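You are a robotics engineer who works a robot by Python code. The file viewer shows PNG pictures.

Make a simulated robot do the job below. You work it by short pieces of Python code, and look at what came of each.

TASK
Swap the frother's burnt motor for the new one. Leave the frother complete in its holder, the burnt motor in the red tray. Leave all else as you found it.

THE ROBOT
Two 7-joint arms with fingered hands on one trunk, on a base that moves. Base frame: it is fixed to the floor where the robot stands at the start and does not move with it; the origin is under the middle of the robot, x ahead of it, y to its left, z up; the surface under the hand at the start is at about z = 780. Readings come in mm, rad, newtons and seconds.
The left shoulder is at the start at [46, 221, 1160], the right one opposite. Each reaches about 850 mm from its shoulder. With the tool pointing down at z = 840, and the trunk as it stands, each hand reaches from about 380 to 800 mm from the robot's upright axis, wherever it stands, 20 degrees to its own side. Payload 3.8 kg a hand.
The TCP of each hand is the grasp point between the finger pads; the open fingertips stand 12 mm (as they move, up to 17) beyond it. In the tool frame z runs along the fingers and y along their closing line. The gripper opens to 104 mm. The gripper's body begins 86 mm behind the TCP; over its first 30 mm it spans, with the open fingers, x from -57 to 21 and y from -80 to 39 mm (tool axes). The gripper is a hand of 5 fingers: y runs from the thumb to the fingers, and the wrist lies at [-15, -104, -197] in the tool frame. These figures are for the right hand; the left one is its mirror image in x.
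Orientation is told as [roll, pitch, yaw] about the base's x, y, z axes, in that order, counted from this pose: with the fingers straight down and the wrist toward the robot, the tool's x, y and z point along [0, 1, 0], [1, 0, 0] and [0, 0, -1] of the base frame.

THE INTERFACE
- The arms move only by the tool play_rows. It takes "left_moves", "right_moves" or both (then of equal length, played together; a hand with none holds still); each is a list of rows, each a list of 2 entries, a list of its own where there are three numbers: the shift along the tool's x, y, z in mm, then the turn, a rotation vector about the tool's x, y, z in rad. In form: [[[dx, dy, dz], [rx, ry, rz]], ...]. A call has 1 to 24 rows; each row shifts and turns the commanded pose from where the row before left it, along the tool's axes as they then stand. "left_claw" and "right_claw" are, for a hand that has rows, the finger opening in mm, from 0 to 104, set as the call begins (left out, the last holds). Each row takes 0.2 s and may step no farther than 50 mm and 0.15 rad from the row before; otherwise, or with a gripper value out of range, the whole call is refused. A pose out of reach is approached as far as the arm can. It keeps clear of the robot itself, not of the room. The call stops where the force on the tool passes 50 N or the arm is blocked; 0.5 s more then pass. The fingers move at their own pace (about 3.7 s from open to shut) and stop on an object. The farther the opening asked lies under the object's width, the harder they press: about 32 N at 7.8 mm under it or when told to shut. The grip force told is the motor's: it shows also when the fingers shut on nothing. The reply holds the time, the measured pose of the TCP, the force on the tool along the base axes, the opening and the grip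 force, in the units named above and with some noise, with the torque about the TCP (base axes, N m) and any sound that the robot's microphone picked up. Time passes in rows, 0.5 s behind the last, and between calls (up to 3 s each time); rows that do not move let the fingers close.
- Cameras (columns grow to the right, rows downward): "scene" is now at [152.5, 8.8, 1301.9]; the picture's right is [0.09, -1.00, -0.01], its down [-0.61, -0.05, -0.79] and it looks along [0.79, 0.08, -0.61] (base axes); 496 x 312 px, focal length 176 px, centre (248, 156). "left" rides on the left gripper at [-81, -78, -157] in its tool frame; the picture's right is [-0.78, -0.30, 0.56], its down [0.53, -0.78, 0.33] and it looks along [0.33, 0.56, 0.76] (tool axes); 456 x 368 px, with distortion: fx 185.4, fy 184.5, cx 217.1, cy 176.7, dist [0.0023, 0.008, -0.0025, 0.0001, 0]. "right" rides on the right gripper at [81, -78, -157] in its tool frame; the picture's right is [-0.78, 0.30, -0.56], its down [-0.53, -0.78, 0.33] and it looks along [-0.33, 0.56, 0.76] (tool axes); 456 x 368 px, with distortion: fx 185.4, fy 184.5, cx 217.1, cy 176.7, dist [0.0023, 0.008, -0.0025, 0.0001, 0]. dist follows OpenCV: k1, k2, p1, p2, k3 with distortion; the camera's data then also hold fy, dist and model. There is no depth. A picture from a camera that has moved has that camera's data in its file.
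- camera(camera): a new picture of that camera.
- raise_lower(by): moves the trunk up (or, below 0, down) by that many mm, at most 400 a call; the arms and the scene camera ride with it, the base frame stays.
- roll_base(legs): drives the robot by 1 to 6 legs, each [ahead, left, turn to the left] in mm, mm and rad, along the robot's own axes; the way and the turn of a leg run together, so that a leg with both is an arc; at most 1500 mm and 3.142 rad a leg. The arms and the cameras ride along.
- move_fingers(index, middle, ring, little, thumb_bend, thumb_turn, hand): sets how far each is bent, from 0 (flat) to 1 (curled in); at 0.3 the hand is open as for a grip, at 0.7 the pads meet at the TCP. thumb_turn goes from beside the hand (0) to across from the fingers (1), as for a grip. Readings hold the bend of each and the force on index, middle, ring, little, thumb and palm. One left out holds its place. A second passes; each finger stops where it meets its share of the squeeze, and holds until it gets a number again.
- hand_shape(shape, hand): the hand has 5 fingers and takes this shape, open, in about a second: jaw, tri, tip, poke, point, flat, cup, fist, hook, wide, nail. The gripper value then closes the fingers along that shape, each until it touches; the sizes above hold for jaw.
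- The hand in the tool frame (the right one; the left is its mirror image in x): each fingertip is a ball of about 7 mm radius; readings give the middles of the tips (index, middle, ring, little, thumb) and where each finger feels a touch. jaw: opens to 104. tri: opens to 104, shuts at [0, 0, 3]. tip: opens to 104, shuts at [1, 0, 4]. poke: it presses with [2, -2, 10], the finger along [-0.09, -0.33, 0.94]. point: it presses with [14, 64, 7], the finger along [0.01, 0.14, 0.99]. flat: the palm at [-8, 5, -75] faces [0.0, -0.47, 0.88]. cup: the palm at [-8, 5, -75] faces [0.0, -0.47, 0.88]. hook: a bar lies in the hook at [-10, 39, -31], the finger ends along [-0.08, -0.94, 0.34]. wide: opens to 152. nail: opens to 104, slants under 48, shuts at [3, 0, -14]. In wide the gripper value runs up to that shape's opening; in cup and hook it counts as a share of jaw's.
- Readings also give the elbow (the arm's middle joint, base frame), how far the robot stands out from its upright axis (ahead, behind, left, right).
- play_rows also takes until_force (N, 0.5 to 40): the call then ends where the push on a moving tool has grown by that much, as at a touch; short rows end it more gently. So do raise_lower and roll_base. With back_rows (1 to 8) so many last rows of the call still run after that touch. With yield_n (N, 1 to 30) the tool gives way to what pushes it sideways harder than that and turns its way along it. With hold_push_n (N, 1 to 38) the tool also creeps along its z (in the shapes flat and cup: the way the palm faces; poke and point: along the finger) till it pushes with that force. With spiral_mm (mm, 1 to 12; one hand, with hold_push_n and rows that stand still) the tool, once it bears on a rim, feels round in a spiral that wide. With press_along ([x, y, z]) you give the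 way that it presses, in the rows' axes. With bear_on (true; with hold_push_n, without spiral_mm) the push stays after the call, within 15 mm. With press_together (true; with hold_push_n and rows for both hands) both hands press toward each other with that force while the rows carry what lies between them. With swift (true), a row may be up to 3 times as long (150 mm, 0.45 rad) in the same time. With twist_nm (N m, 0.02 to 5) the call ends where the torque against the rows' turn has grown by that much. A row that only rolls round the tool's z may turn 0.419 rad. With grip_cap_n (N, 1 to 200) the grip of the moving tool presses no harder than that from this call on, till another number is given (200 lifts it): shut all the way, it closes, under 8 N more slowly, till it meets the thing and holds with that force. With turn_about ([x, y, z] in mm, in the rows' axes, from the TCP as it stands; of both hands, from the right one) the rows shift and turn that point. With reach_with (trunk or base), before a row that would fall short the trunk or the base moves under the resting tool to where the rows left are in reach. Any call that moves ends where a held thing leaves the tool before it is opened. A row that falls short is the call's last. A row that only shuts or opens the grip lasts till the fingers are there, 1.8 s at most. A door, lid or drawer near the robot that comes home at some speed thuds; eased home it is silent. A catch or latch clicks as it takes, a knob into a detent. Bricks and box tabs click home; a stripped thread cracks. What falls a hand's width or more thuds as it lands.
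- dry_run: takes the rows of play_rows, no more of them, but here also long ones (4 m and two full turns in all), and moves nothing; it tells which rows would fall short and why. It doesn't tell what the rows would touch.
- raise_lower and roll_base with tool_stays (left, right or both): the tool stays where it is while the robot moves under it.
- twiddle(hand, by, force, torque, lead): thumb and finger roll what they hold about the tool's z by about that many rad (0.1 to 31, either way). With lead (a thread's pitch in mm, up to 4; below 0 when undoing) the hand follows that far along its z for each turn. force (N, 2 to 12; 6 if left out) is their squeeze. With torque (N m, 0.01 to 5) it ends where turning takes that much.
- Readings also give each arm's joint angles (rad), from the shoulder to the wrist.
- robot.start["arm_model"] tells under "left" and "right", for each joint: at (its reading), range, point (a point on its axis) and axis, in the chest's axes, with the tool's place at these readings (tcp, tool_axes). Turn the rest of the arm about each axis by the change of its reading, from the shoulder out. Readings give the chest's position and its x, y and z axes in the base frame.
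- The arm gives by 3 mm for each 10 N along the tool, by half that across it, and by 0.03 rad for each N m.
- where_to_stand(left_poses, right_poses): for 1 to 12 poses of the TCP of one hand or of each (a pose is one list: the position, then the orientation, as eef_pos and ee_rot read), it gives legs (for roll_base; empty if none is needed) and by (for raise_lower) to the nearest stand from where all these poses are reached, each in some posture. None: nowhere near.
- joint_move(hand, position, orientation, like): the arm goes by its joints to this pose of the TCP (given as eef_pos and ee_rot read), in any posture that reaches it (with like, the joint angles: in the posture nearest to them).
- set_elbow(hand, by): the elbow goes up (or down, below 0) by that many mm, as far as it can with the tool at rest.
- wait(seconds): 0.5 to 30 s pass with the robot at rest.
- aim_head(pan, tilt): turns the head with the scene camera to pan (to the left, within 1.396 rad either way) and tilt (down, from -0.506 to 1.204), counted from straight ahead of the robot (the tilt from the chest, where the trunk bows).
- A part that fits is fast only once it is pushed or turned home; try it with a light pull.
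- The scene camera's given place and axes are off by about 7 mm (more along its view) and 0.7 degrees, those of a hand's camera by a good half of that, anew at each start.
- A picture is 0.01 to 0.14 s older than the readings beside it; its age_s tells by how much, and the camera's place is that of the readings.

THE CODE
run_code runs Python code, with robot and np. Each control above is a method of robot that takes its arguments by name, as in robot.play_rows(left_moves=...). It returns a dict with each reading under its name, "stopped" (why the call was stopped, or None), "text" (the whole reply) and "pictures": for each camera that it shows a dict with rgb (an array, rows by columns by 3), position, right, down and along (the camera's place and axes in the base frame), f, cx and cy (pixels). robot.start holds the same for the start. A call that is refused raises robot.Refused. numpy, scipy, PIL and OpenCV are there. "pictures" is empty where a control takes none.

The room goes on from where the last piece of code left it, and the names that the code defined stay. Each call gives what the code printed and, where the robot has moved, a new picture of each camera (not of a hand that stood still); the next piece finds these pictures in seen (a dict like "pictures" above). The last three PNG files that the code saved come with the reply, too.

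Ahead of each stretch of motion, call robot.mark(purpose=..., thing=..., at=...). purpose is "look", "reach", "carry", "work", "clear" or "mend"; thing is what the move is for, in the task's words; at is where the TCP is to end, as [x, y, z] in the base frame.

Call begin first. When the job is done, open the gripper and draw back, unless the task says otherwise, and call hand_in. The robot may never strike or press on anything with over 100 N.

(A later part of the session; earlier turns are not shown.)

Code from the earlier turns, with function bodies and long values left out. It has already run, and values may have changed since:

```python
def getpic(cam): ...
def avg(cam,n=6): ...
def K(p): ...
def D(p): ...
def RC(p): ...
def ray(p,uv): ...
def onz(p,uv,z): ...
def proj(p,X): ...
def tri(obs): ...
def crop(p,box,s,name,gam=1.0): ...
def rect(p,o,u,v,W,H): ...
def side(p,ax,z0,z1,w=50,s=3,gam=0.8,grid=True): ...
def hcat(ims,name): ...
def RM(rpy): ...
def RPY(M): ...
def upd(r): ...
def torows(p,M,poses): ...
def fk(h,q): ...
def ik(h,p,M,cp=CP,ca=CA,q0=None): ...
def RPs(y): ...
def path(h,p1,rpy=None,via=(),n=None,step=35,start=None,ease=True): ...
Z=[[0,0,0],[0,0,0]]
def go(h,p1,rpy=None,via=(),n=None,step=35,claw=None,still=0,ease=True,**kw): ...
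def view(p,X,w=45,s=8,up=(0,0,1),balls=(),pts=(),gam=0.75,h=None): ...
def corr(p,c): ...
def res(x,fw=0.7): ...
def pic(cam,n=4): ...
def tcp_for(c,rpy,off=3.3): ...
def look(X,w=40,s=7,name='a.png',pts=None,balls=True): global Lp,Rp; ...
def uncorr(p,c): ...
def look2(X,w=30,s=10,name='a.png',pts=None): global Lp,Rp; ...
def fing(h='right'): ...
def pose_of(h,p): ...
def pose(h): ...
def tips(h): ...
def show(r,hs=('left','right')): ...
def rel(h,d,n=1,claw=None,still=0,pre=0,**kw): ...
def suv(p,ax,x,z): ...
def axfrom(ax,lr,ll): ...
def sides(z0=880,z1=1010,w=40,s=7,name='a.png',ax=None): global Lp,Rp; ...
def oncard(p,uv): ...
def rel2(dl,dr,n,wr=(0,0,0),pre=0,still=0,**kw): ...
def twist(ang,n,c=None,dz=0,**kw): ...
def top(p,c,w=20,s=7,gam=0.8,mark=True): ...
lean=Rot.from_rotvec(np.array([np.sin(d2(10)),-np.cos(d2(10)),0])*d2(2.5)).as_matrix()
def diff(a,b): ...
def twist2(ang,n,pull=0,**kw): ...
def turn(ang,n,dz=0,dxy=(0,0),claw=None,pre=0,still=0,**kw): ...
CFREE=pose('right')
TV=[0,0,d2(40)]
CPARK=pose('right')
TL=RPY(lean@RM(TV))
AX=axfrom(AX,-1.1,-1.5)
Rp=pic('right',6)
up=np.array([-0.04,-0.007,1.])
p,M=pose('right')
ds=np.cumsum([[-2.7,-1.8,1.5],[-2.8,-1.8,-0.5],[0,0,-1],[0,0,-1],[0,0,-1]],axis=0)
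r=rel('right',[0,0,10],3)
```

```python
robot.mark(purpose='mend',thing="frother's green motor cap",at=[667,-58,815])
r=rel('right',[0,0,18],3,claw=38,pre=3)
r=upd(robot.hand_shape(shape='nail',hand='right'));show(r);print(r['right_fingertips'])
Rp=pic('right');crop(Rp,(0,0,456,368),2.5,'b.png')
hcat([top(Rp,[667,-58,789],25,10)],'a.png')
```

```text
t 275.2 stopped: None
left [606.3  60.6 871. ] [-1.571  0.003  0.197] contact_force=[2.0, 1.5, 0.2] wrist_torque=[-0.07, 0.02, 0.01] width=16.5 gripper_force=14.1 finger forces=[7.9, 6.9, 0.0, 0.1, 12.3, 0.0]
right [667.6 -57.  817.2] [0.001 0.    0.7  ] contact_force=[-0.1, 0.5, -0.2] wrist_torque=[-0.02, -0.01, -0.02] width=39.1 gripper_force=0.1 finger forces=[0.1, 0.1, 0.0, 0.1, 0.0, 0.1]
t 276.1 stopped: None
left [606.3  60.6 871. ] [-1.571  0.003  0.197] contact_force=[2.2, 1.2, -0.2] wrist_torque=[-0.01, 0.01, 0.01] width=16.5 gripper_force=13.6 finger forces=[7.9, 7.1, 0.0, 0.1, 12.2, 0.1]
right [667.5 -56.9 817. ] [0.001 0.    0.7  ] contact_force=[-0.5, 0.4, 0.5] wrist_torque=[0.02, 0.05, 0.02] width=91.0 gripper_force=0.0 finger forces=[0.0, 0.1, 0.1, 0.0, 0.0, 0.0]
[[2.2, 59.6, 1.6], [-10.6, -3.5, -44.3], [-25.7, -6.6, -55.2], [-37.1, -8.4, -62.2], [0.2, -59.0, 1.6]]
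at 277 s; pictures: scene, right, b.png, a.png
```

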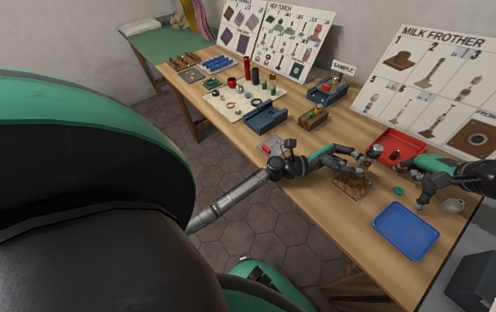

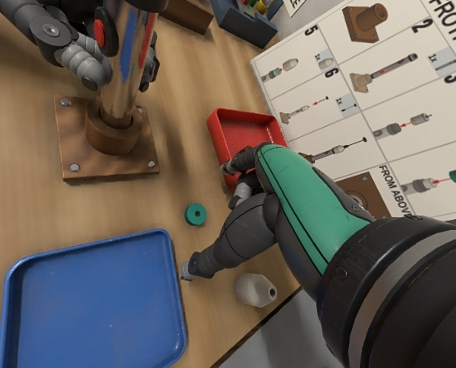

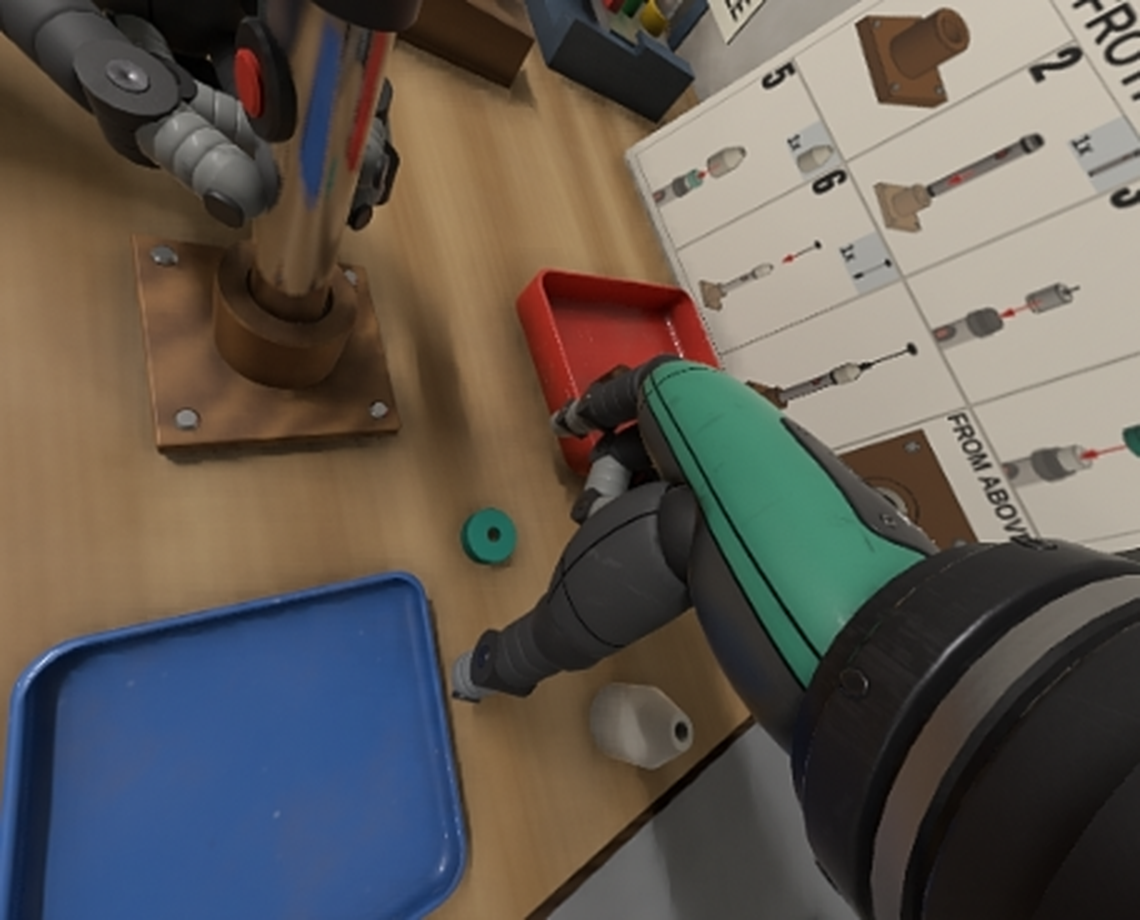

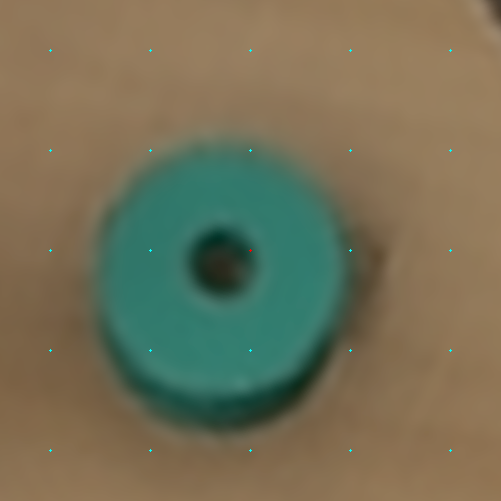

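```python
GC=np.array([665.9,-54.3,789]);Mv=RM(TV)
t=GC-2.0*Mv[:,0];t[2]=798
robot.mark(purpose='reach',thing="frother's green motor cap",at=t.tolist())
rows=[Z]*3+path('right',t,TV,n=5)
r=upd(robot.play_rows(right_moves=rows,right_claw=36));show(r);fing()
print(tips('right')[[0,4]])
vs=look2(GC,35,8,'a.png')
```

```text
t 280.2 stopped: None
left [606.3  60.6 871. ] [-1.571  0.003  0.197] contact_force=[3.3, 0.6, 0.3] wrist_torque=[0.0, 0.0, 0.03] width=16.5 gripper_force=14.0 finger forces=[7.9, 7.0, 0.0, 0.1, 12.2, 0.0]
right [666.4 -54.9 798.1] [-0.    -0.     0.699] contact_force=[0.6, 0.8, -0.4] wrist_torque=[0.04, 0.01, 0.01] width=35.7 gripper_force=0.1 finger forces=[0.0, 0.1, 0.1, 0.1, 0.0, 0.0]
right tips [[1.8, 24.6, -13.4], [-8.8, -4.0, -47.1], [1.5, -26.8, -14.9]] touch None
[[684.065 -37.723 811.531]
 [644.919 -71.035 813.03 ]]
at 280 s; pictures: scene, right, a.png
```

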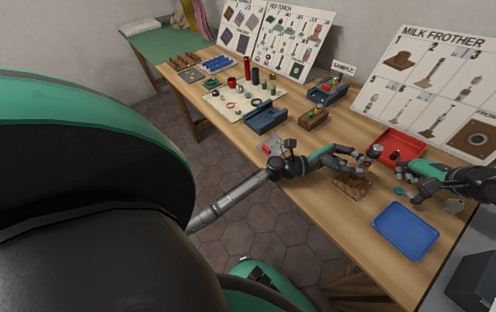

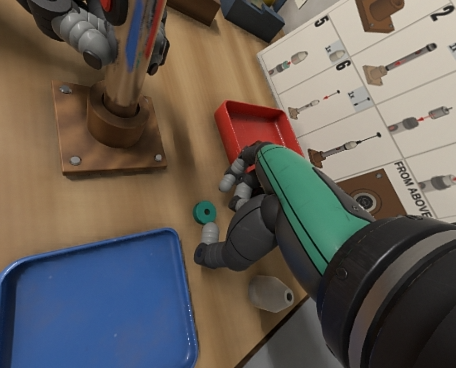

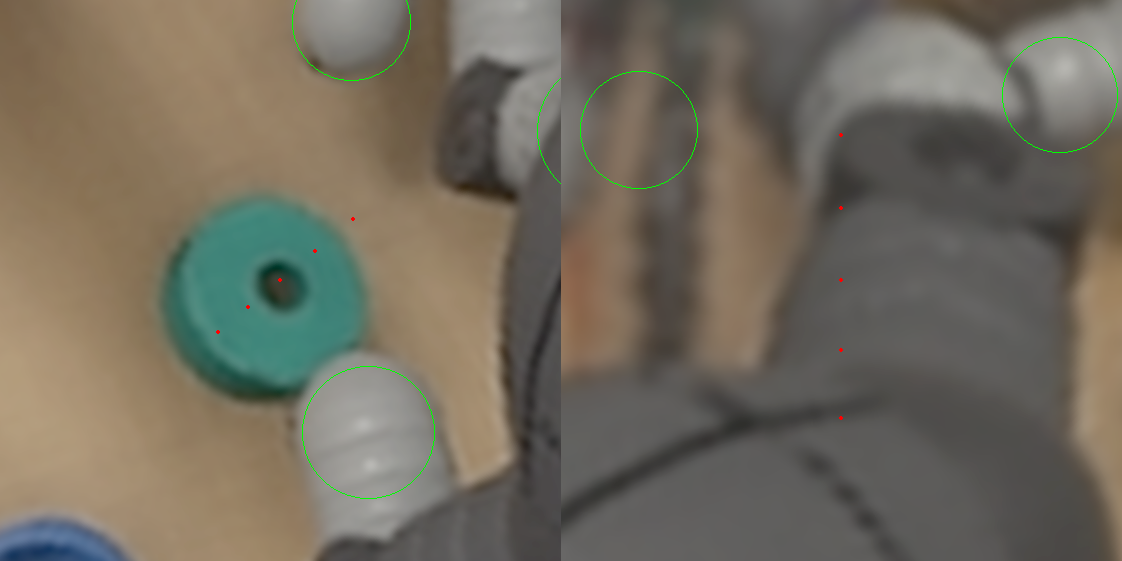

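```python
p,M=pose('right');ds=np.cumsum([[0.6,0,-8],[0.6,0,-8],[0,0,-3],[0,0,-2],[0,0,-1.5],[0,0,-1.5],[0,0,-1.5],[0,0,-1.5],[0,0,-1.5]],axis=0)
r=upd(robot.play_rows(right_moves=torows(p,M,[(p+d,M) for d in ds]),until_force=2.5));show(r);fing();print(tips('right')[[0,4]])
vs=look2(GC,35,8,'b.png')
assert r['stopped']
r=upd(robot.play_rows(right_moves=[Z]*6,right_claw=0,grip_cap_n=5,hold_push_n=3));show(r);fing();print(tips('right')[[0,4]])
vs=look2(GC,35,8,'a.png')
```

```text
t 282.7 stopped: stopped in row 9 (right hand): the force on the tool changed by as much as was asked; the commanded pose now lies on the row's line, as far along as the tool got
left [606.2  60.5 871. ] [-1.571  0.003  0.197] contact_force=[3.4, 1.0, -0.6] wrist_torque=[0.03, 0.02, 0.06] width=16.5 gripper_force=13.8 finger forces=[8.1, 7.0, 0.0, 0.1, 12.0, 0.0]
right [669.5 -55.8 773.2] [-0.001 -0.001  0.7  ] contact_force=[-1.4, -0.3, 1.2] wrist_torque=[0.04, 0.0, 0.01] width=35.6 gripper_force=0.0 finger forces=[0.9, 0.0, 0.0, 0.0, 0.0, 0.0]
  | stopped in row 9 (right hand): the force on the tool changed by as much as was asked; the commanded pose now lies on the row's line, as far along as the tool got
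right tips [[1.8, 24.6, -13.4], [-8.8, -4.0, -47.1], [1.5, -26.8, -14.9]] touch [[4.1, 20.4, -5.7], None, None, None, None]
[[687.14  -38.551 786.593]
 [648.002 -71.874 788.035]]
t 285.4 stopped: None
left [606.2  60.6 871. ] [-1.571  0.003  0.197] contact_force=[3.6, 1.1, -1.3] mean force=[2.7, 1.04, -0.26] wrist_torque=[0.02, 0.04, 0.02] width=16.5 gripper_force=13.4 finger forces=[8.2, 7.0, 0.0, 0.0, 11.9, 0.1]
right [669.  -55.6 773. ] [-0.002 -0.002  0.701] contact_force=[-2.2, -1.7, 3.4] mean force=[-0.79, -0.6, 3.11] wrist_torque=[0.0, -0.04, 0.01] width=20.0 gripper_force=5.1 finger forces=[6.2, 0.0, 0.0, 0.0, 6.7, 0.1]
right tips [[2.5, 17.1, -14.3], [-9.0, -2.0, -57.2], [2.9, -18.7, -15.3]] touch [[2.8, 11.0, -10.8], None, None, None, [1.8, -13.6, -12.6]]
[[680.395 -42.681 787.311]
 [652.766 -65.452 788.252]]
at 285 s; pictures: scene, right, b.png, a.png
```

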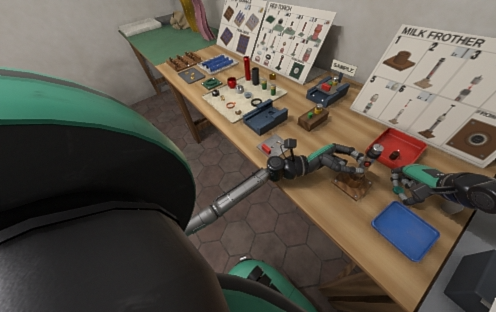

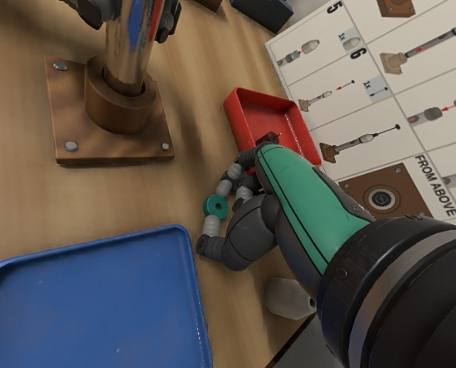

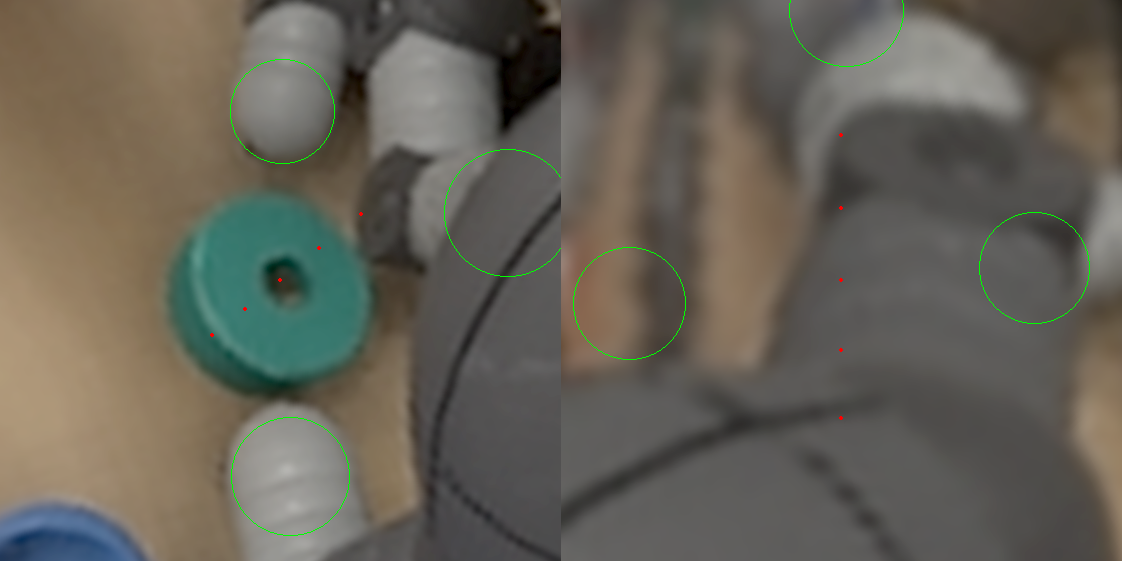

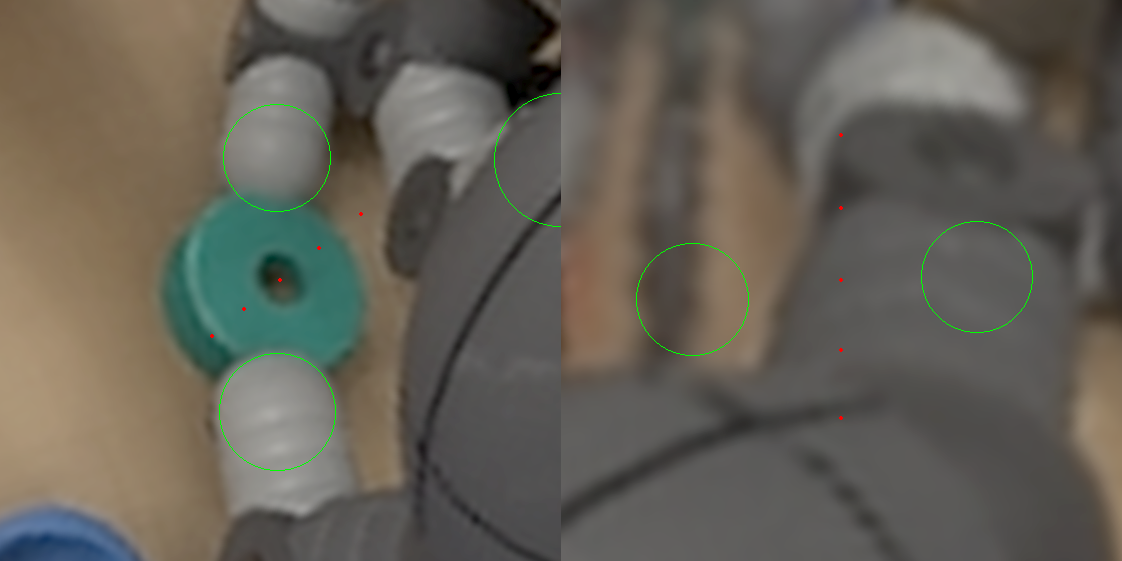

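```python
robot.mark(purpose='carry',thing="frother's green motor cap",at=[604.5,50.5,940])
p,M=pose('right');CAPT=M.T@(np.array([666.1,-53.9,789])-p);print(CAPT)
r=rel('right',[0,0,16],2);fing()
vs=look2(pose('right')[0]+pose('right')[1]@CAPT,35,8,'a.png')
```

```text
[  3.135  -1.058 -16.02 ]
t 286.3 stopped: None
left [606.3  60.5 871. ] [-1.571  0.003  0.197] contact_force=[1.9, 2.3, -0.6] wrist_torque=[-0.01, 0.03, 0.02] width=16.5 gripper_force=13.9 finger forces=[7.8, 6.8, 0.0, 0.1, 12.2, 0.0]
right [667.9 -55.2 788.7] [-0.001 -0.     0.699] contact_force=[-1.1, -0.5, 0.1] wrist_torque=[-0.03, -0.01, 0.03] width=19.3 gripper_force=4.9 finger forces=[4.7, 0.0, 0.0, 0.0, 4.6, 0.0]
right tips [[3.2, 17.2, -13.2], [-8.5, -2.5, -57.2], [2.6, -19.1, -15.4]] touch [[2.9, 11.6, -11.5], None, None, None, [1.1, -12.9, -13.0]]
at 286 s; pictures: scene, right, a.png
```

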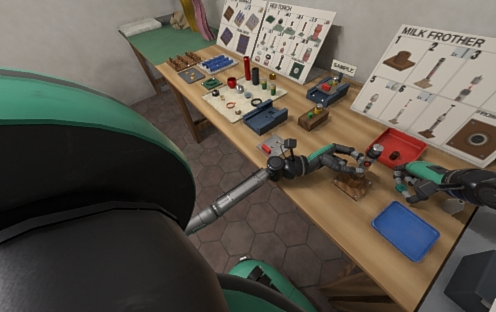

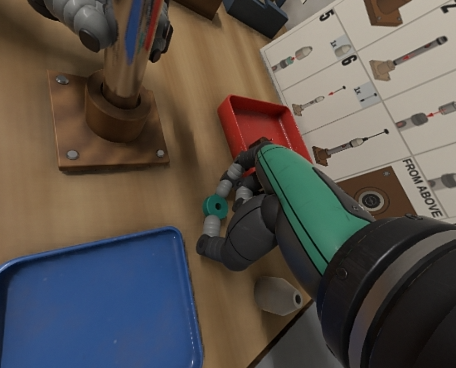

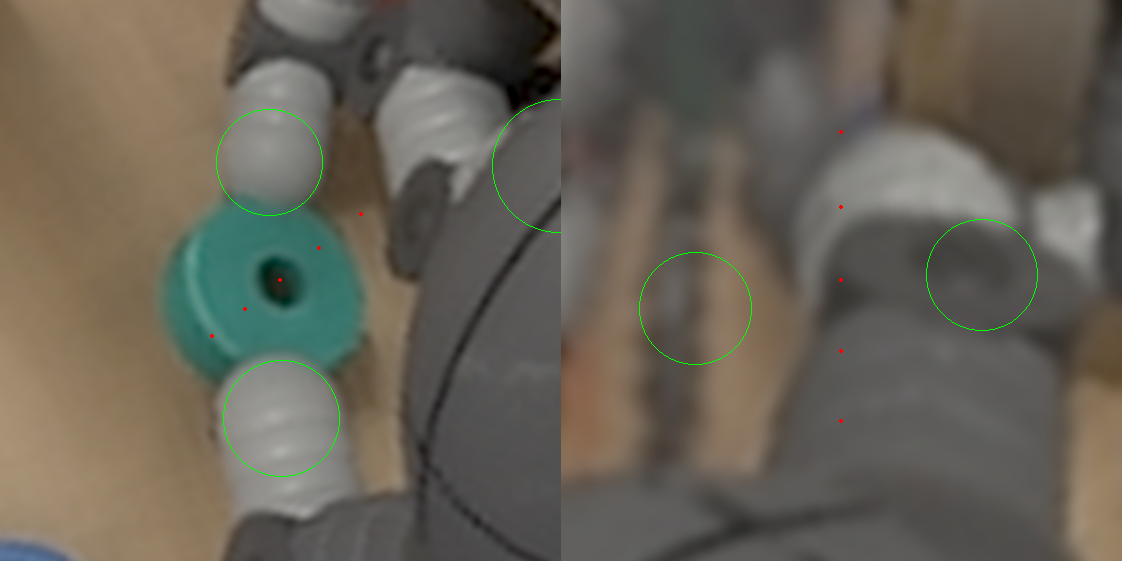

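```python
p,M=pose('right');t=np.array([602.0,52.3,973])-RM(TL)@CAPT
r=go('right',t,TL,via=[p+[0,0,120],[668,-55,1015],t+[-1,0,60],t+[-1,0,30]],n=16);fing()
sides(915,995,35,7,'a.png')
vs=look2([602.6,52.4,960],30,9,'c.png')
```

```text
t 289.8 stopped: None
left [606.3  60.5 871. ] [-1.571  0.003  0.197] contact_force=[2.0, 0.5, -1.0] wrist_torque=[0.04, 0.03, 0.02] width=16.5 gripper_force=14.2 finger forces=[7.9, 6.7, 0.0, 0.0, 12.3, 0.0]
right [606.3  50.2 955.6] [-0.021 -0.037  0.696] contact_force=[-0.1, 0.0, -0.2] wrist_torque=[-0.01, 0.05, -0.01] width=19.3 gripper_force=5.2 finger forces=[4.6, 0.1, 0.1, 0.0, 4.5, 0.0]
right tips [[3.2, 17.2, -13.2], [-8.5, -2.5, -57.2], [2.6, -19.1, -15.4]] touch [[1.6, 12.1, -11.5], None, None, None, [2.8, -13.1, -13.5]]
at 290 s; pictures: scene, right, a.png, c.png
```

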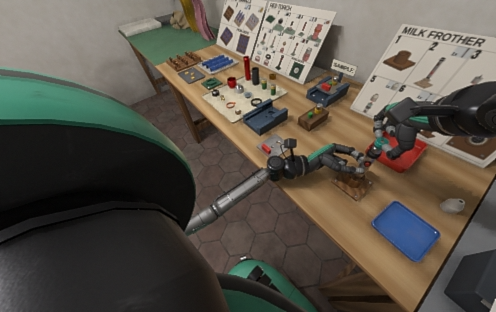

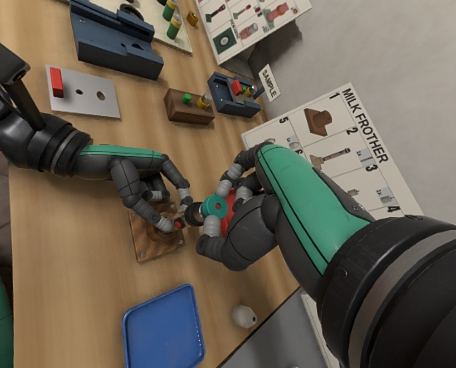

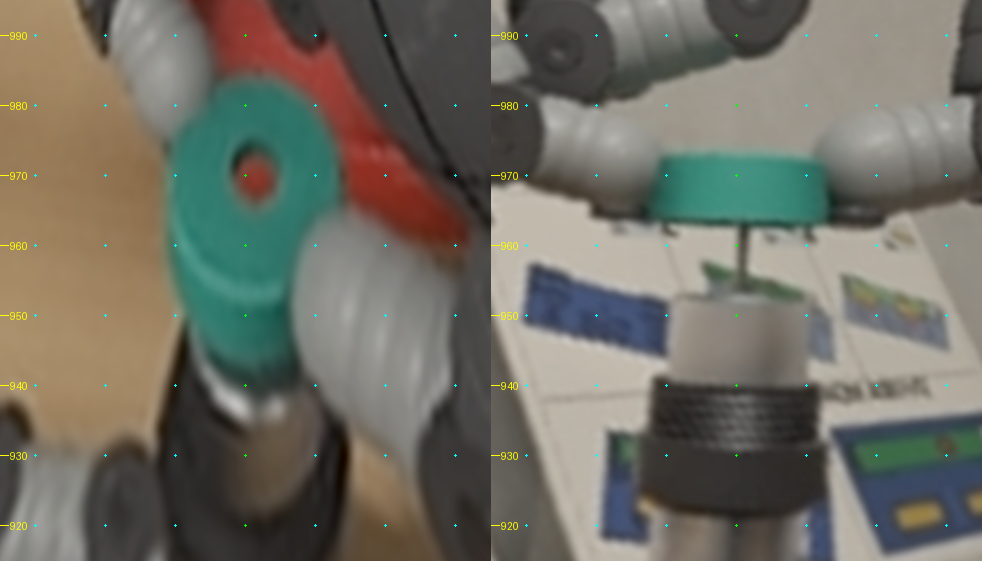

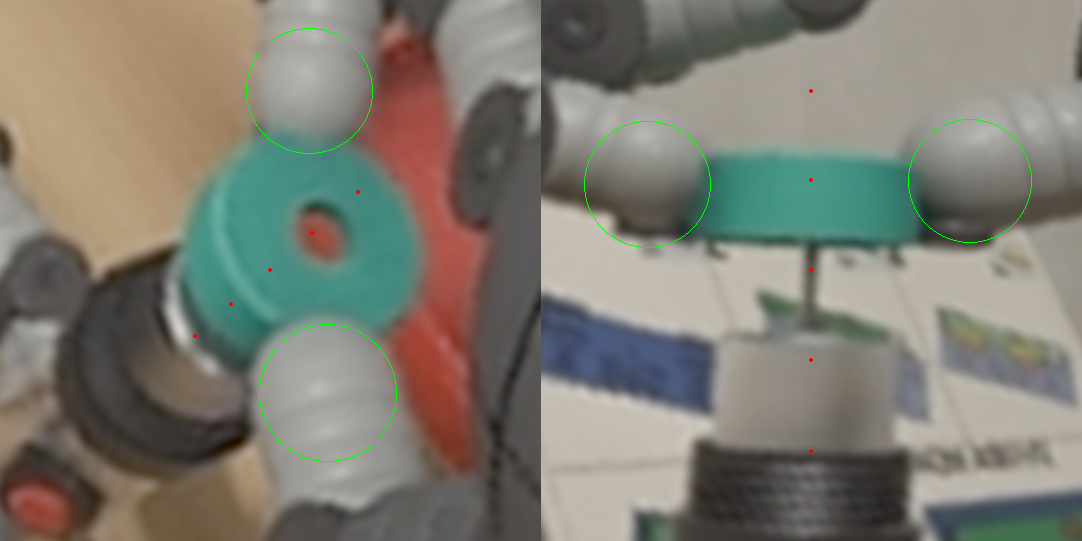

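```python
r=rel('right',[0.2,0.1,-18.5],10,until_force=2.5);fing()
sides(915,995,35,7,'a.png')
```

```text
t 292.1 stopped: None
left [606.3  60.6 871. ] [-1.571  0.003  0.197] contact_force=[3.7, 1.1, -1.0] wrist_torque=[0.01, 0.02, 0.04] width=16.5 gripper_force=14.0 finger forces=[8.3, 7.0, 0.1, 0.1, 11.9, 0.0]
right [607.3  51.3 940.1] [-0.023 -0.04   0.697] contact_force=[0.2, -0.6, 1.9] wrist_torque=[0.0, -0.02, 0.01] width=19.3 gripper_force=4.8 finger forces=[5.2, 0.1, 0.1, 0.0, 5.8, 0.0]
right tips [[3.1, 16.3, -13.1], [-8.5, -2.5, -57.2], [2.6, -19.1, -15.4]] touch [[1.6, 11.9, -11.1], None, None, None, [2.0, -12.6, -12.8]]
at 292 s; pictures: scene, right, a.png
```

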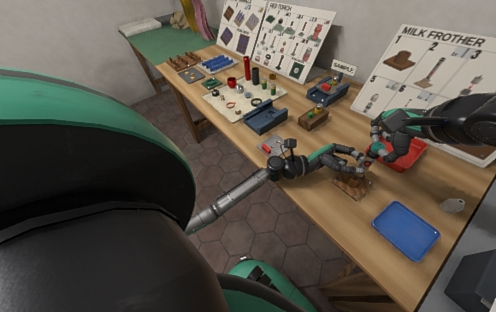

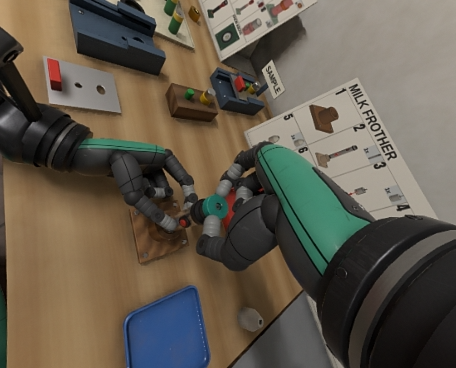

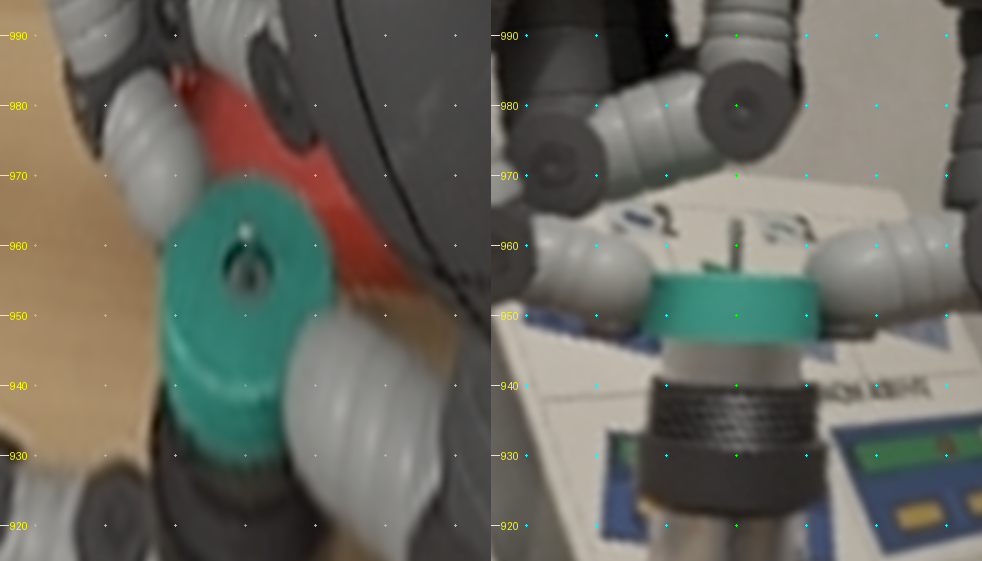

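```python
print(CPARK,CFREE)
CP=np.array([692,-162.3,793.9])
robot.mark(purpose='reach',thing="frother's white cone",at=CP.tolist())
p,M=pose('right');p1=p+up*16
rows=[Z]*3+torows(p,M,[(p+up*5,M),(p1,M)])+path('right',CP+[0,0,45],TV,via=[p1+[0,0,45],[680,-140,1010],CP+[0,0,120]],n=13,start=(p1,M))
r=upd(robot.play_rows(right_moves=rows,right_claw=40))
r=upd(robot.hand_shape(shape='tri',hand='right'));show(r);fing()
Rp=pic('right');Lp=pic('left');crop(Rp,(0,0,456,368),2.5,'b.png')
hcat([top(Rp,[692,-162,824],25,8),side(Rp,[692,-162],760,840,25,6),side(Lp,[692,-162],760,840,25,6),side(Lp,AX,915,975,25,8)],'a.png')
```

```text
(array([ 691.974, -162.253,  793.943]), array([[-0.64 ,  0.768,  0.002],
       [ 0.768,  0.64 , -0.004],
       [-0.004, -0.001, -1.   ]])) (array([601.06 ,  51.887, 956.137]), array([[-0.344, -0.938,  0.04 ],
       [-0.939,  0.344,  0.011],
       [-0.024, -0.033, -0.999]]))
t 298.1 stopped: None
left [606.3  60.4 871.4] [-1.572  0.002  0.197] contact_force=[3.5, 1.0, 0.2] wrist_torque=[0.04, -0.02, 0.04] width=15.9 gripper_force=13.9 finger forces=[7.9, 6.7, 0.1, 0.1, 11.7, 0.0]
right [ 691.7 -162.8  836.9] [-0.002 -0.     0.702] contact_force=[-0.1, -0.2, 0.4] wrist_torque=[-0.01, 0.01, 0.0] width=94.6 gripper_force=0.0 finger forces=[0.0, 0.0, 0.0, 0.0, 0.0, 0.1]
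right tips [[7.9, 56.5, 4.0], [-9.1, 55.5, 4.7], [1.9, -57.5, 2.0]] touch None
at 299 s; pictures: scene, right, b.png, a.png
```

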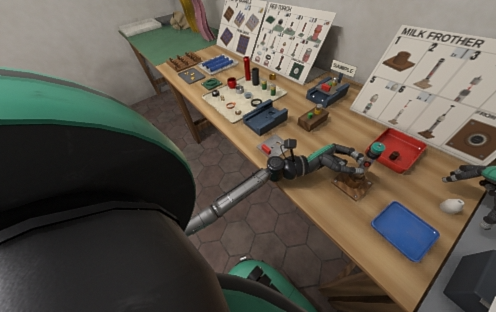

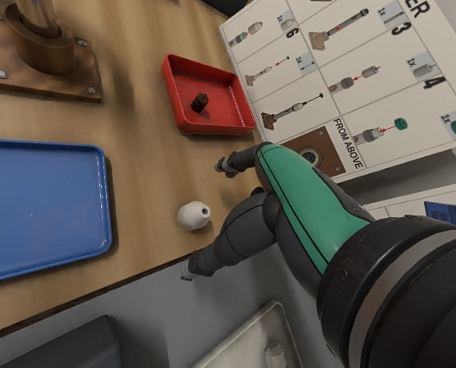

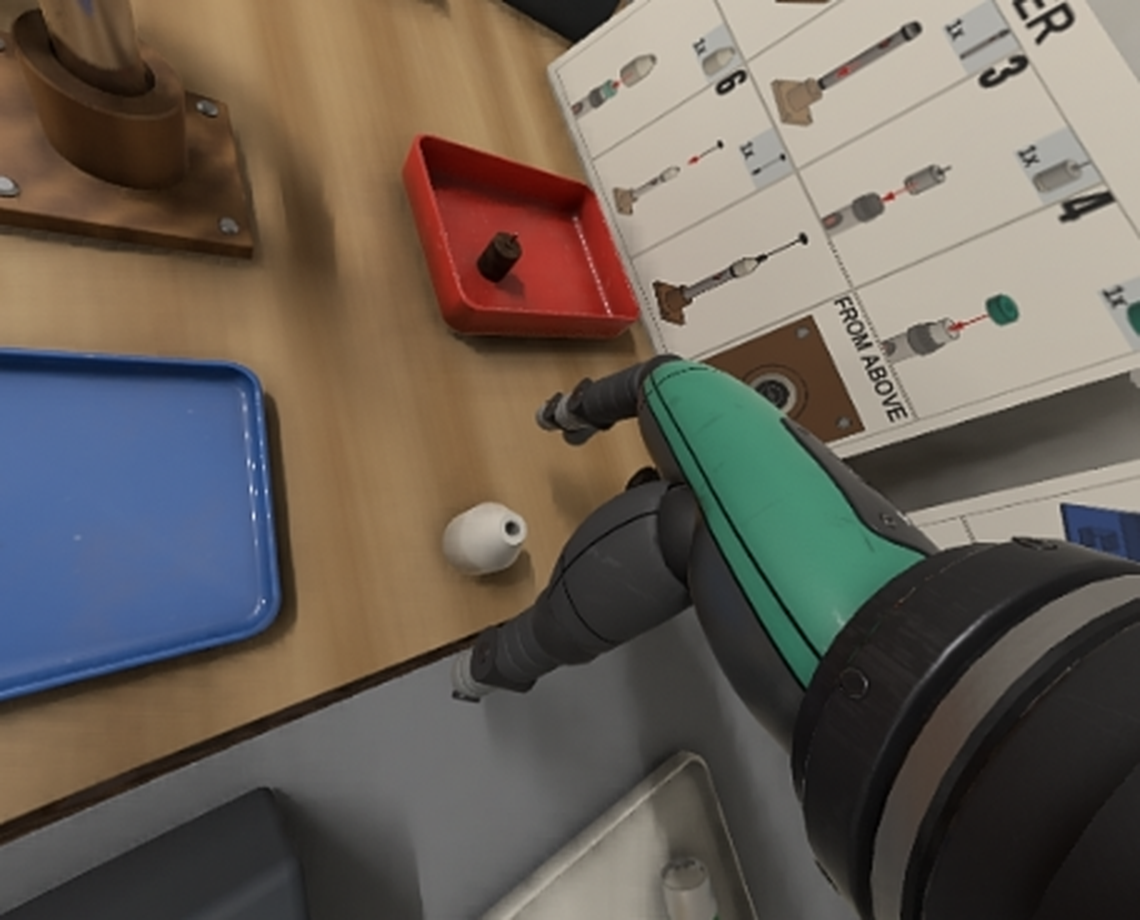

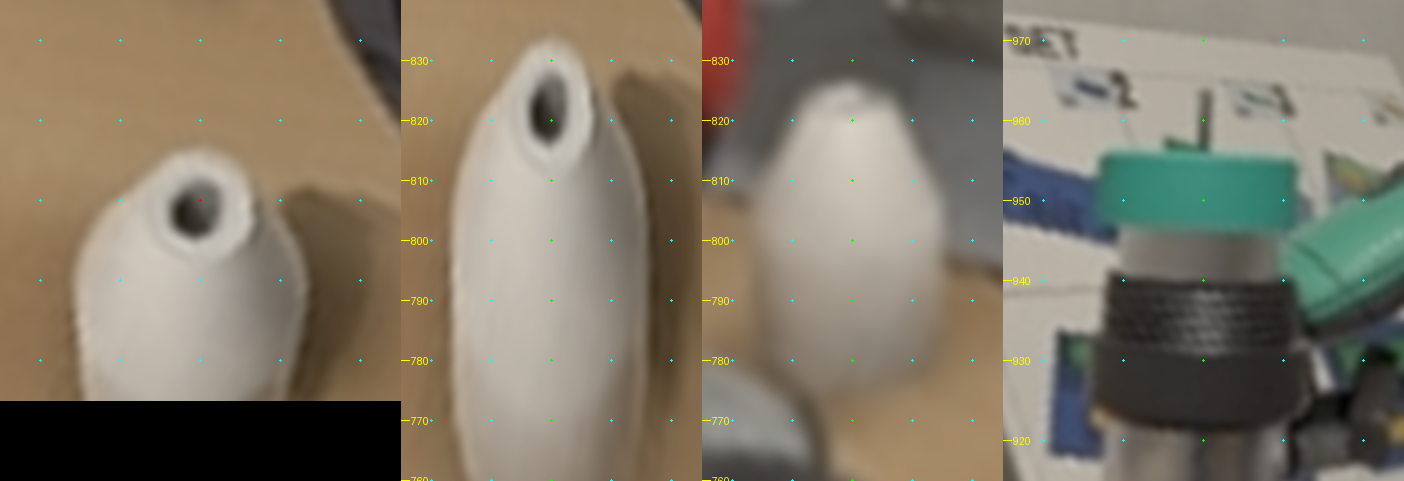

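```python
r=go('right',[691.6,-162.1,794.6],TV,n=7,claw=42,still=2);fing()
vs=look2([692,-161.6,800],35,7,'b.png')
p,M=pose('right');d=np.array([691.6,-162.1,794.4])-p;print(d)
assert np.linalg.norm(d)<4
r=rel('right',d*0.8,1,claw=15,still=4,grip_cap_n=12);fing()
vs=look2([692,-161.6,800],35,7,'a.png')
```

```text
t 303.4 stopped: None
left [606.2  60.4 871.6] [-1.572  0.002  0.197] contact_force=[2.1, 0.8, 1.4] mean force=[2.61, 1.12, 1.5] wrist_torque=[0.01, -0.03, 0.05] width=16.3 gripper_force=13.3 finger forces=[7.8, 6.8, 0.0, 0.1, 12.0, 0.0]
right [ 690.5 -162.5  795. ] [0.006 0.001 0.696] contact_force=[0.4, 0.2, 0.5] mean force=[0.67, 0.05, 0.04] wrist_torque=[-0.04, 0.01, 0.04] width=41.6 gripper_force=0.0 finger forces=[0.1, 0.0, 0.1, 0.0, 0.1, 0.1]
right tips [[9.4, 27.9, 3.3], [-9.2, 28.1, 3.2], [-0.3, -28.6, 3.2]] touch None
[ 1.083  0.422 -0.56 ]
t 304.9 stopped: None
left [606.3  60.4 871.6] [-1.572  0.002  0.197] contact_force=[2.8, 1.1, 1.3] mean force=[2.2, 0.7, 1.44] wrist_torque=[-0.01, 0.0, 0.03] width=16.3 gripper_force=13.7 finger forces=[7.8, 6.8, 0.0, 0.1, 11.8, 0.0]
right [ 692.2 -162.1  794.8] [0.004 0.001 0.696] contact_force=[-0.3, 0.4, 0.5] mean force=[-0.12, -0.05, 0.04] wrist_torque=[-0.03, -0.01, -0.01] width=25.6 gripper_force=11.9 finger forces=[5.0, 5.1, 0.1, 0.1, 10.3, 0.1]
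right tips [[8.7, 20.1, 3.6], [-9.2, 19.5, 2.7], [0.0, -19.1, 2.8]] touch [[6.4, 15.2, 4.0], [-7.8, 16.1, 3.2], None, None, [-0.1, -13.0, 3.0]]
at 305 s; pictures: scene, right, b.png, a.png
```

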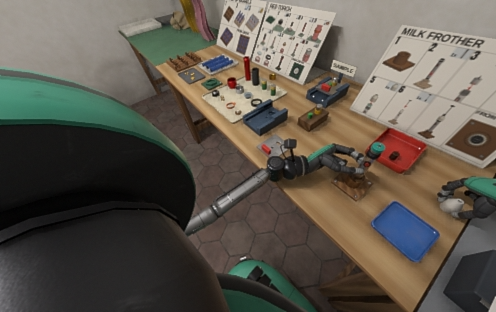

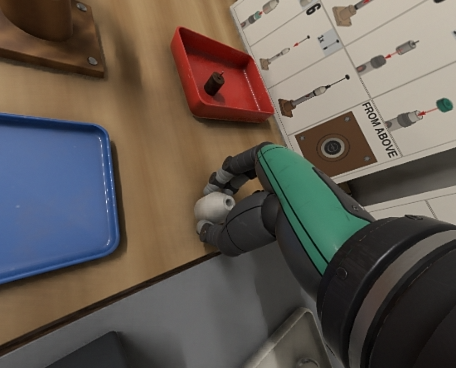

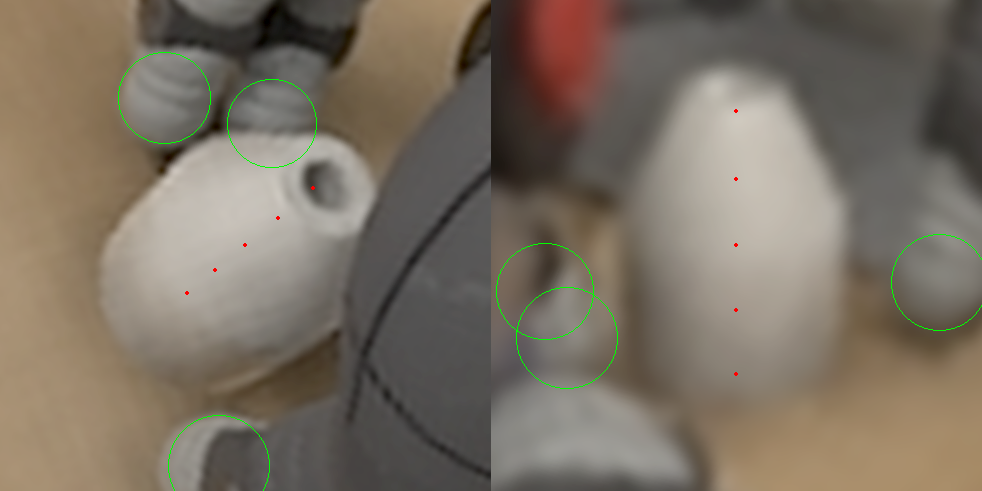

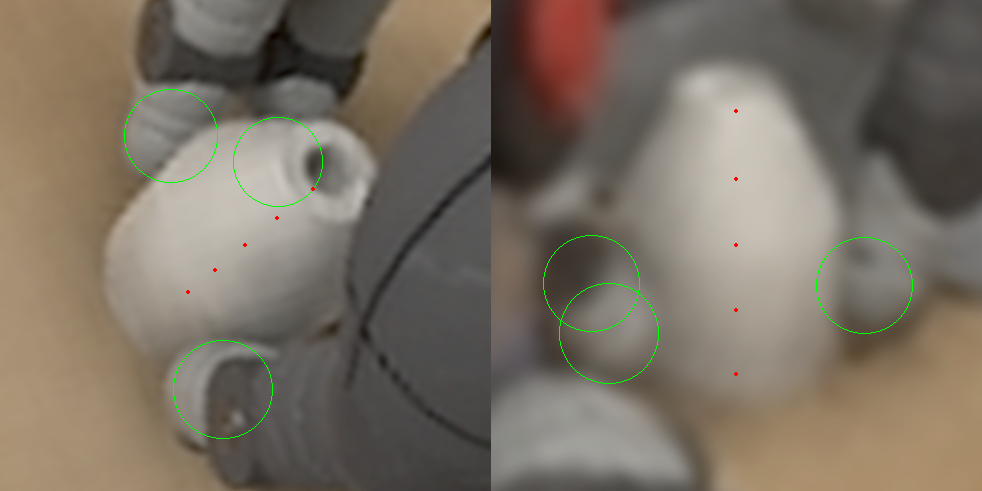

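```python
robot.mark(purpose='carry',thing="frother's white cone",at=[602.3,52,952])
T100=RPY(lean@RM([0,0,np.radians(100)]));M1=RM(T100)
p,M=pose('right');t=np.array([602.0,52.4,977])-1.6*M1[:,1]
rows=path('right',t,T100,via=[p+[0,0,130],[680,-140,1040],t+[-2,0,65],t+[-1,0,30]],n=18)
print(robot.dry_run(right_moves=rows)['text'])
r=upd(robot.play_rows(right_moves=rows));show(r);fing()
sides(915,1015,35,7,'a.png')
```

```text
every row is in reach
right fingertips at the last pose, as now bent (base frame): [[590.0, 68.0, 972.0], [608.0, 71.0, 974.0], [626.0, 47.0, 1040.0], [636.0, 48.0, 1046.0], [606.0, 31.0, 974.0]]
t 309.0 stopped: None
left [606.5  60.6 871.6] [-1.572  0.002  0.196] contact_force=[1.1, 0.3, 1.6] wrist_torque=[-0.01, 0.01, 0.02] width=16.3 gripper_force=14.2 finger forces=[7.4, 6.3, 0.1, 0.0, 12.5, 0.1]
right [600.7  50.1 977.9] [-0.043  0.     1.742] contact_force=[-0.3, 0.2, 0.2] wrist_torque=[-0.01, 0.02, 0.0] width=24.5 gripper_force=12.1 finger forces=[5.0, 5.8, 0.1, 0.1, 10.3, 0.0]
right tips [[8.3, 18.5, 3.4], [-8.8, 20.9, 4.0], [-0.8, -20.2, 3.3]] touch [[7.0, 14.7, 3.6], [-5.6, 16.0, 4.5], None, None, [-0.8, -12.9, 2.8]]
at 309 s; pictures: scene, right, a.png
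```

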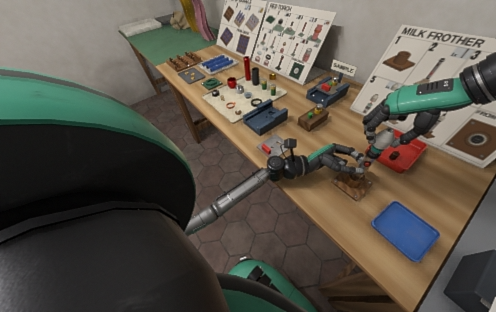

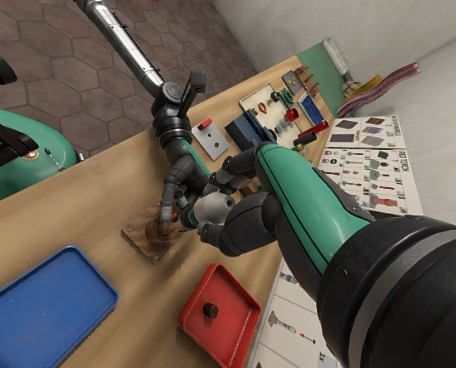

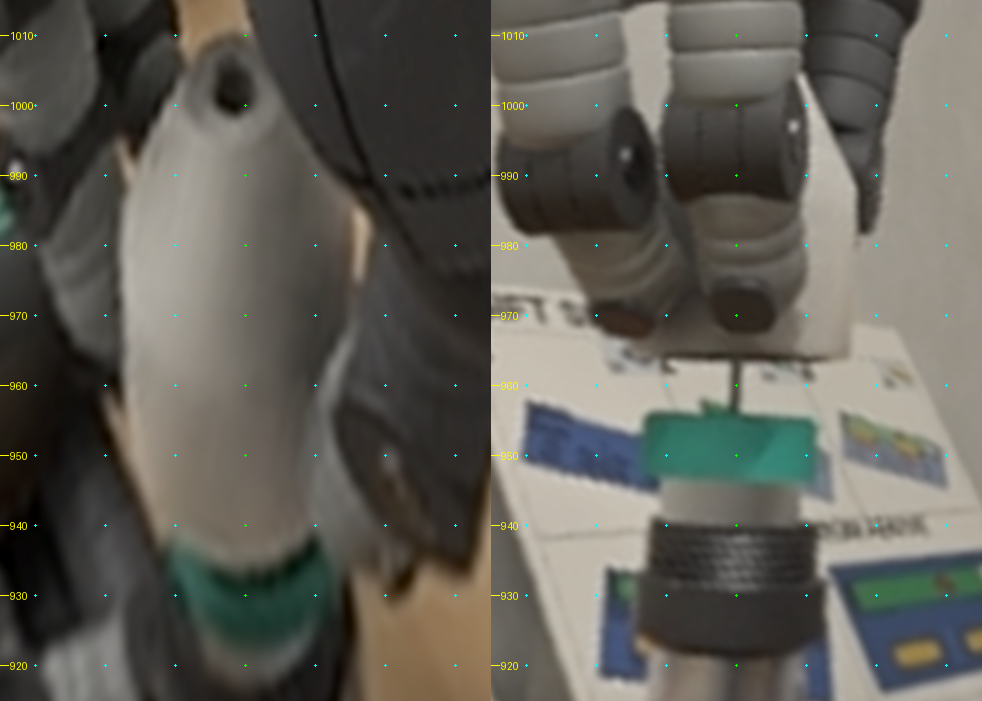

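```python
p,M=pose('right');p1=p+[1.0,-0.3,-2]
rows=torows(p,M,[(p1,M)]+[(p1-up*d,M) for d in np.linspace(2,28,12)])
r=upd(robot.play_rows(right_moves=rows,until_force=2.5));show(r);fing()
sides(915,1015,35,7,'a.png')
```

```text
t 312.2 stopped: stopped in row 13 (right hand): the force on the tool changed by as much as was asked; the commanded pose now lies on the row's line, as far along as the tool got
left [606.5  60.7 871.5] [-1.572  0.002  0.197] contact_force=[2.1, 0.3, 1.3] wrist_torque=[0.02, 0.0, 0.02] width=16.3 gripper_force=14.0 finger forces=[7.6, 6.5, 0.1, 0.0, 12.0, 0.0]
right [602.7  50.8 950.4] [-0.044 -0.001  1.742] contact_force=[0.2, -0.1, 1.5] wrist_torque=[-0.01, 0.0, -0.01] width=24.8 gripper_force=12.1 finger forces=[5.1, 6.4, 0.0, 0.0, 11.2, 0.1]
  | stopped in row 13 (right hand): the force on the tool changed by as much as was asked; the commanded pose now lies on the row's line, as far along as the tool got
right tips [[8.3, 18.5, 3.4], [-8.0, 20.2, 3.5], [0.5, -19.4, 3.1]] touch [[7.1, 14.6, 4.5], [-6.1, 15.3, 3.6], None, None, [0.4, -13.8, 2.2]]
at 312 s; pictures: scene, right, a.png
```

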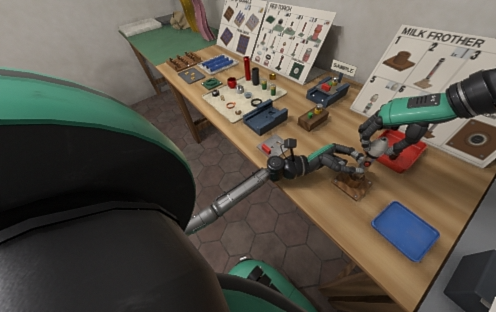

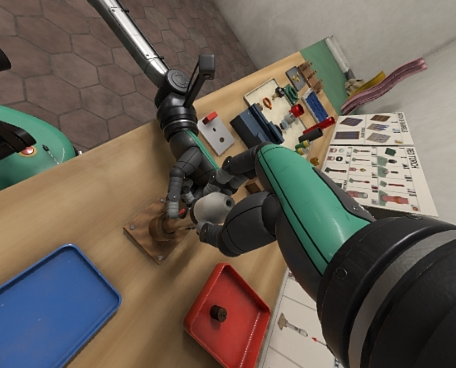

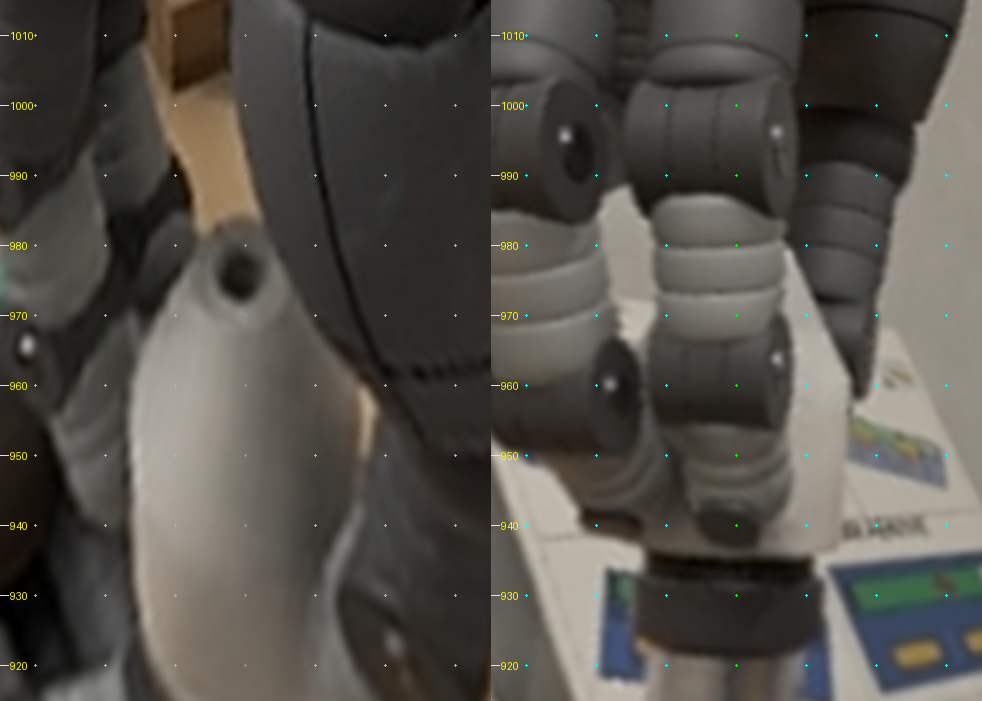

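```python
robot.mark(purpose='work',thing="frother's white cone",at=[602.3,52,947])
rad=np.radians
def brief(r):
    p,M=pose('right');print('>>',r['time_s'],r['stopped'],p.round(1),np.degrees(RPY(M)).round(1),r['right_contact_force'],r['right_wrist_torque'],r['right_width'],r['right_gripper_force'],'L',r['left_contact_force'],r['left_wrist_torque'])
ims=[]
r=turn(rad(-100),7,dz=-1.0,dxy=(-1.2,1.0),twist_nm=0.12);ims.append(side(pic('left'),AX,880,985,25,6))
r=turn(rad(160),8,dz=0.3,dxy=(1.5,-.4),claw=42,pre=3);ims.append(side(pic('left'),AX,880,985,25,6))
r=turn(rad(-160),10,dz=-1.2,dxy=(-1.5,.4),claw=15,pre=4,grip_cap_n=12,twist_nm=0.12);ims.append(side(pic('left'),AX,880,985,25,6))
hcat(ims,'a.png')
```

```text
t 314.1 stopped: None
left [606.5  60.5 871.5] [-1.572  0.002  0.196] contact_force=[2.3, -0.2, 1.1] wrist_torque=[0.0, 0.03, 0.0] width=16.3 gripper_force=14.0 finger forces=[6.7, 6.0, 0.0, 0.0, 11.3, 0.0]
right [602.9  51.9 951.2] [ 0.011 -0.045 -0.003] contact_force=[-0.7, 1.4, 0.2] wrist_torque=[0.01, 0.01, 0.05] width=24.6 gripper_force=12.2 finger forces=[5.3, 5.4, 0.0, 0.1, 10.5, 0.0]
t 318.5 stopped: None
left [606.7  60.8 871.6] [-1.572  0.002  0.196] contact_force=[0.6, 0.0, 1.4] wrist_torque=[0.0, 0.0, 0.02] width=16.3 gripper_force=14.0 finger forces=[6.6, 5.5, 0.1, 0.0, 11.8, 0.1]
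right [606.4  49.4 949.2] [-0.024  0.036  2.787] contact_force=[-0.4, 0.4, -0.6] wrist_torque=[0.02, 0.01, 0.02] width=41.6 gripper_force=0.1 finger forces=[0.0, 0.1, 0.0, 0.0, 0.0, 0.1]
t 322.4 stopped: None
left [606.6  60.1 870.3] [-1.571  0.005  0.196] contact_force=[2.3, -2.5, 2.1] wrist_torque=[0.0, 0.05, 0.0] width=16.0 gripper_force=13.7 finger forces=[6.9, 5.4, 0.0, 0.0, 11.3, 0.0]
right [604.1  51.9 948.5] [ 0.008 -0.043 -0.004] contact_force=[-1.0, 1.2, 0.0] wrist_torque=[0.0, -0.02, 0.01] width=27.4 gripper_force=11.7 finger forces=[4.2, 5.3, 0.0, 0.0, 10.1, 0.1]
at 322 s; pictures: scene, right, a.png
```

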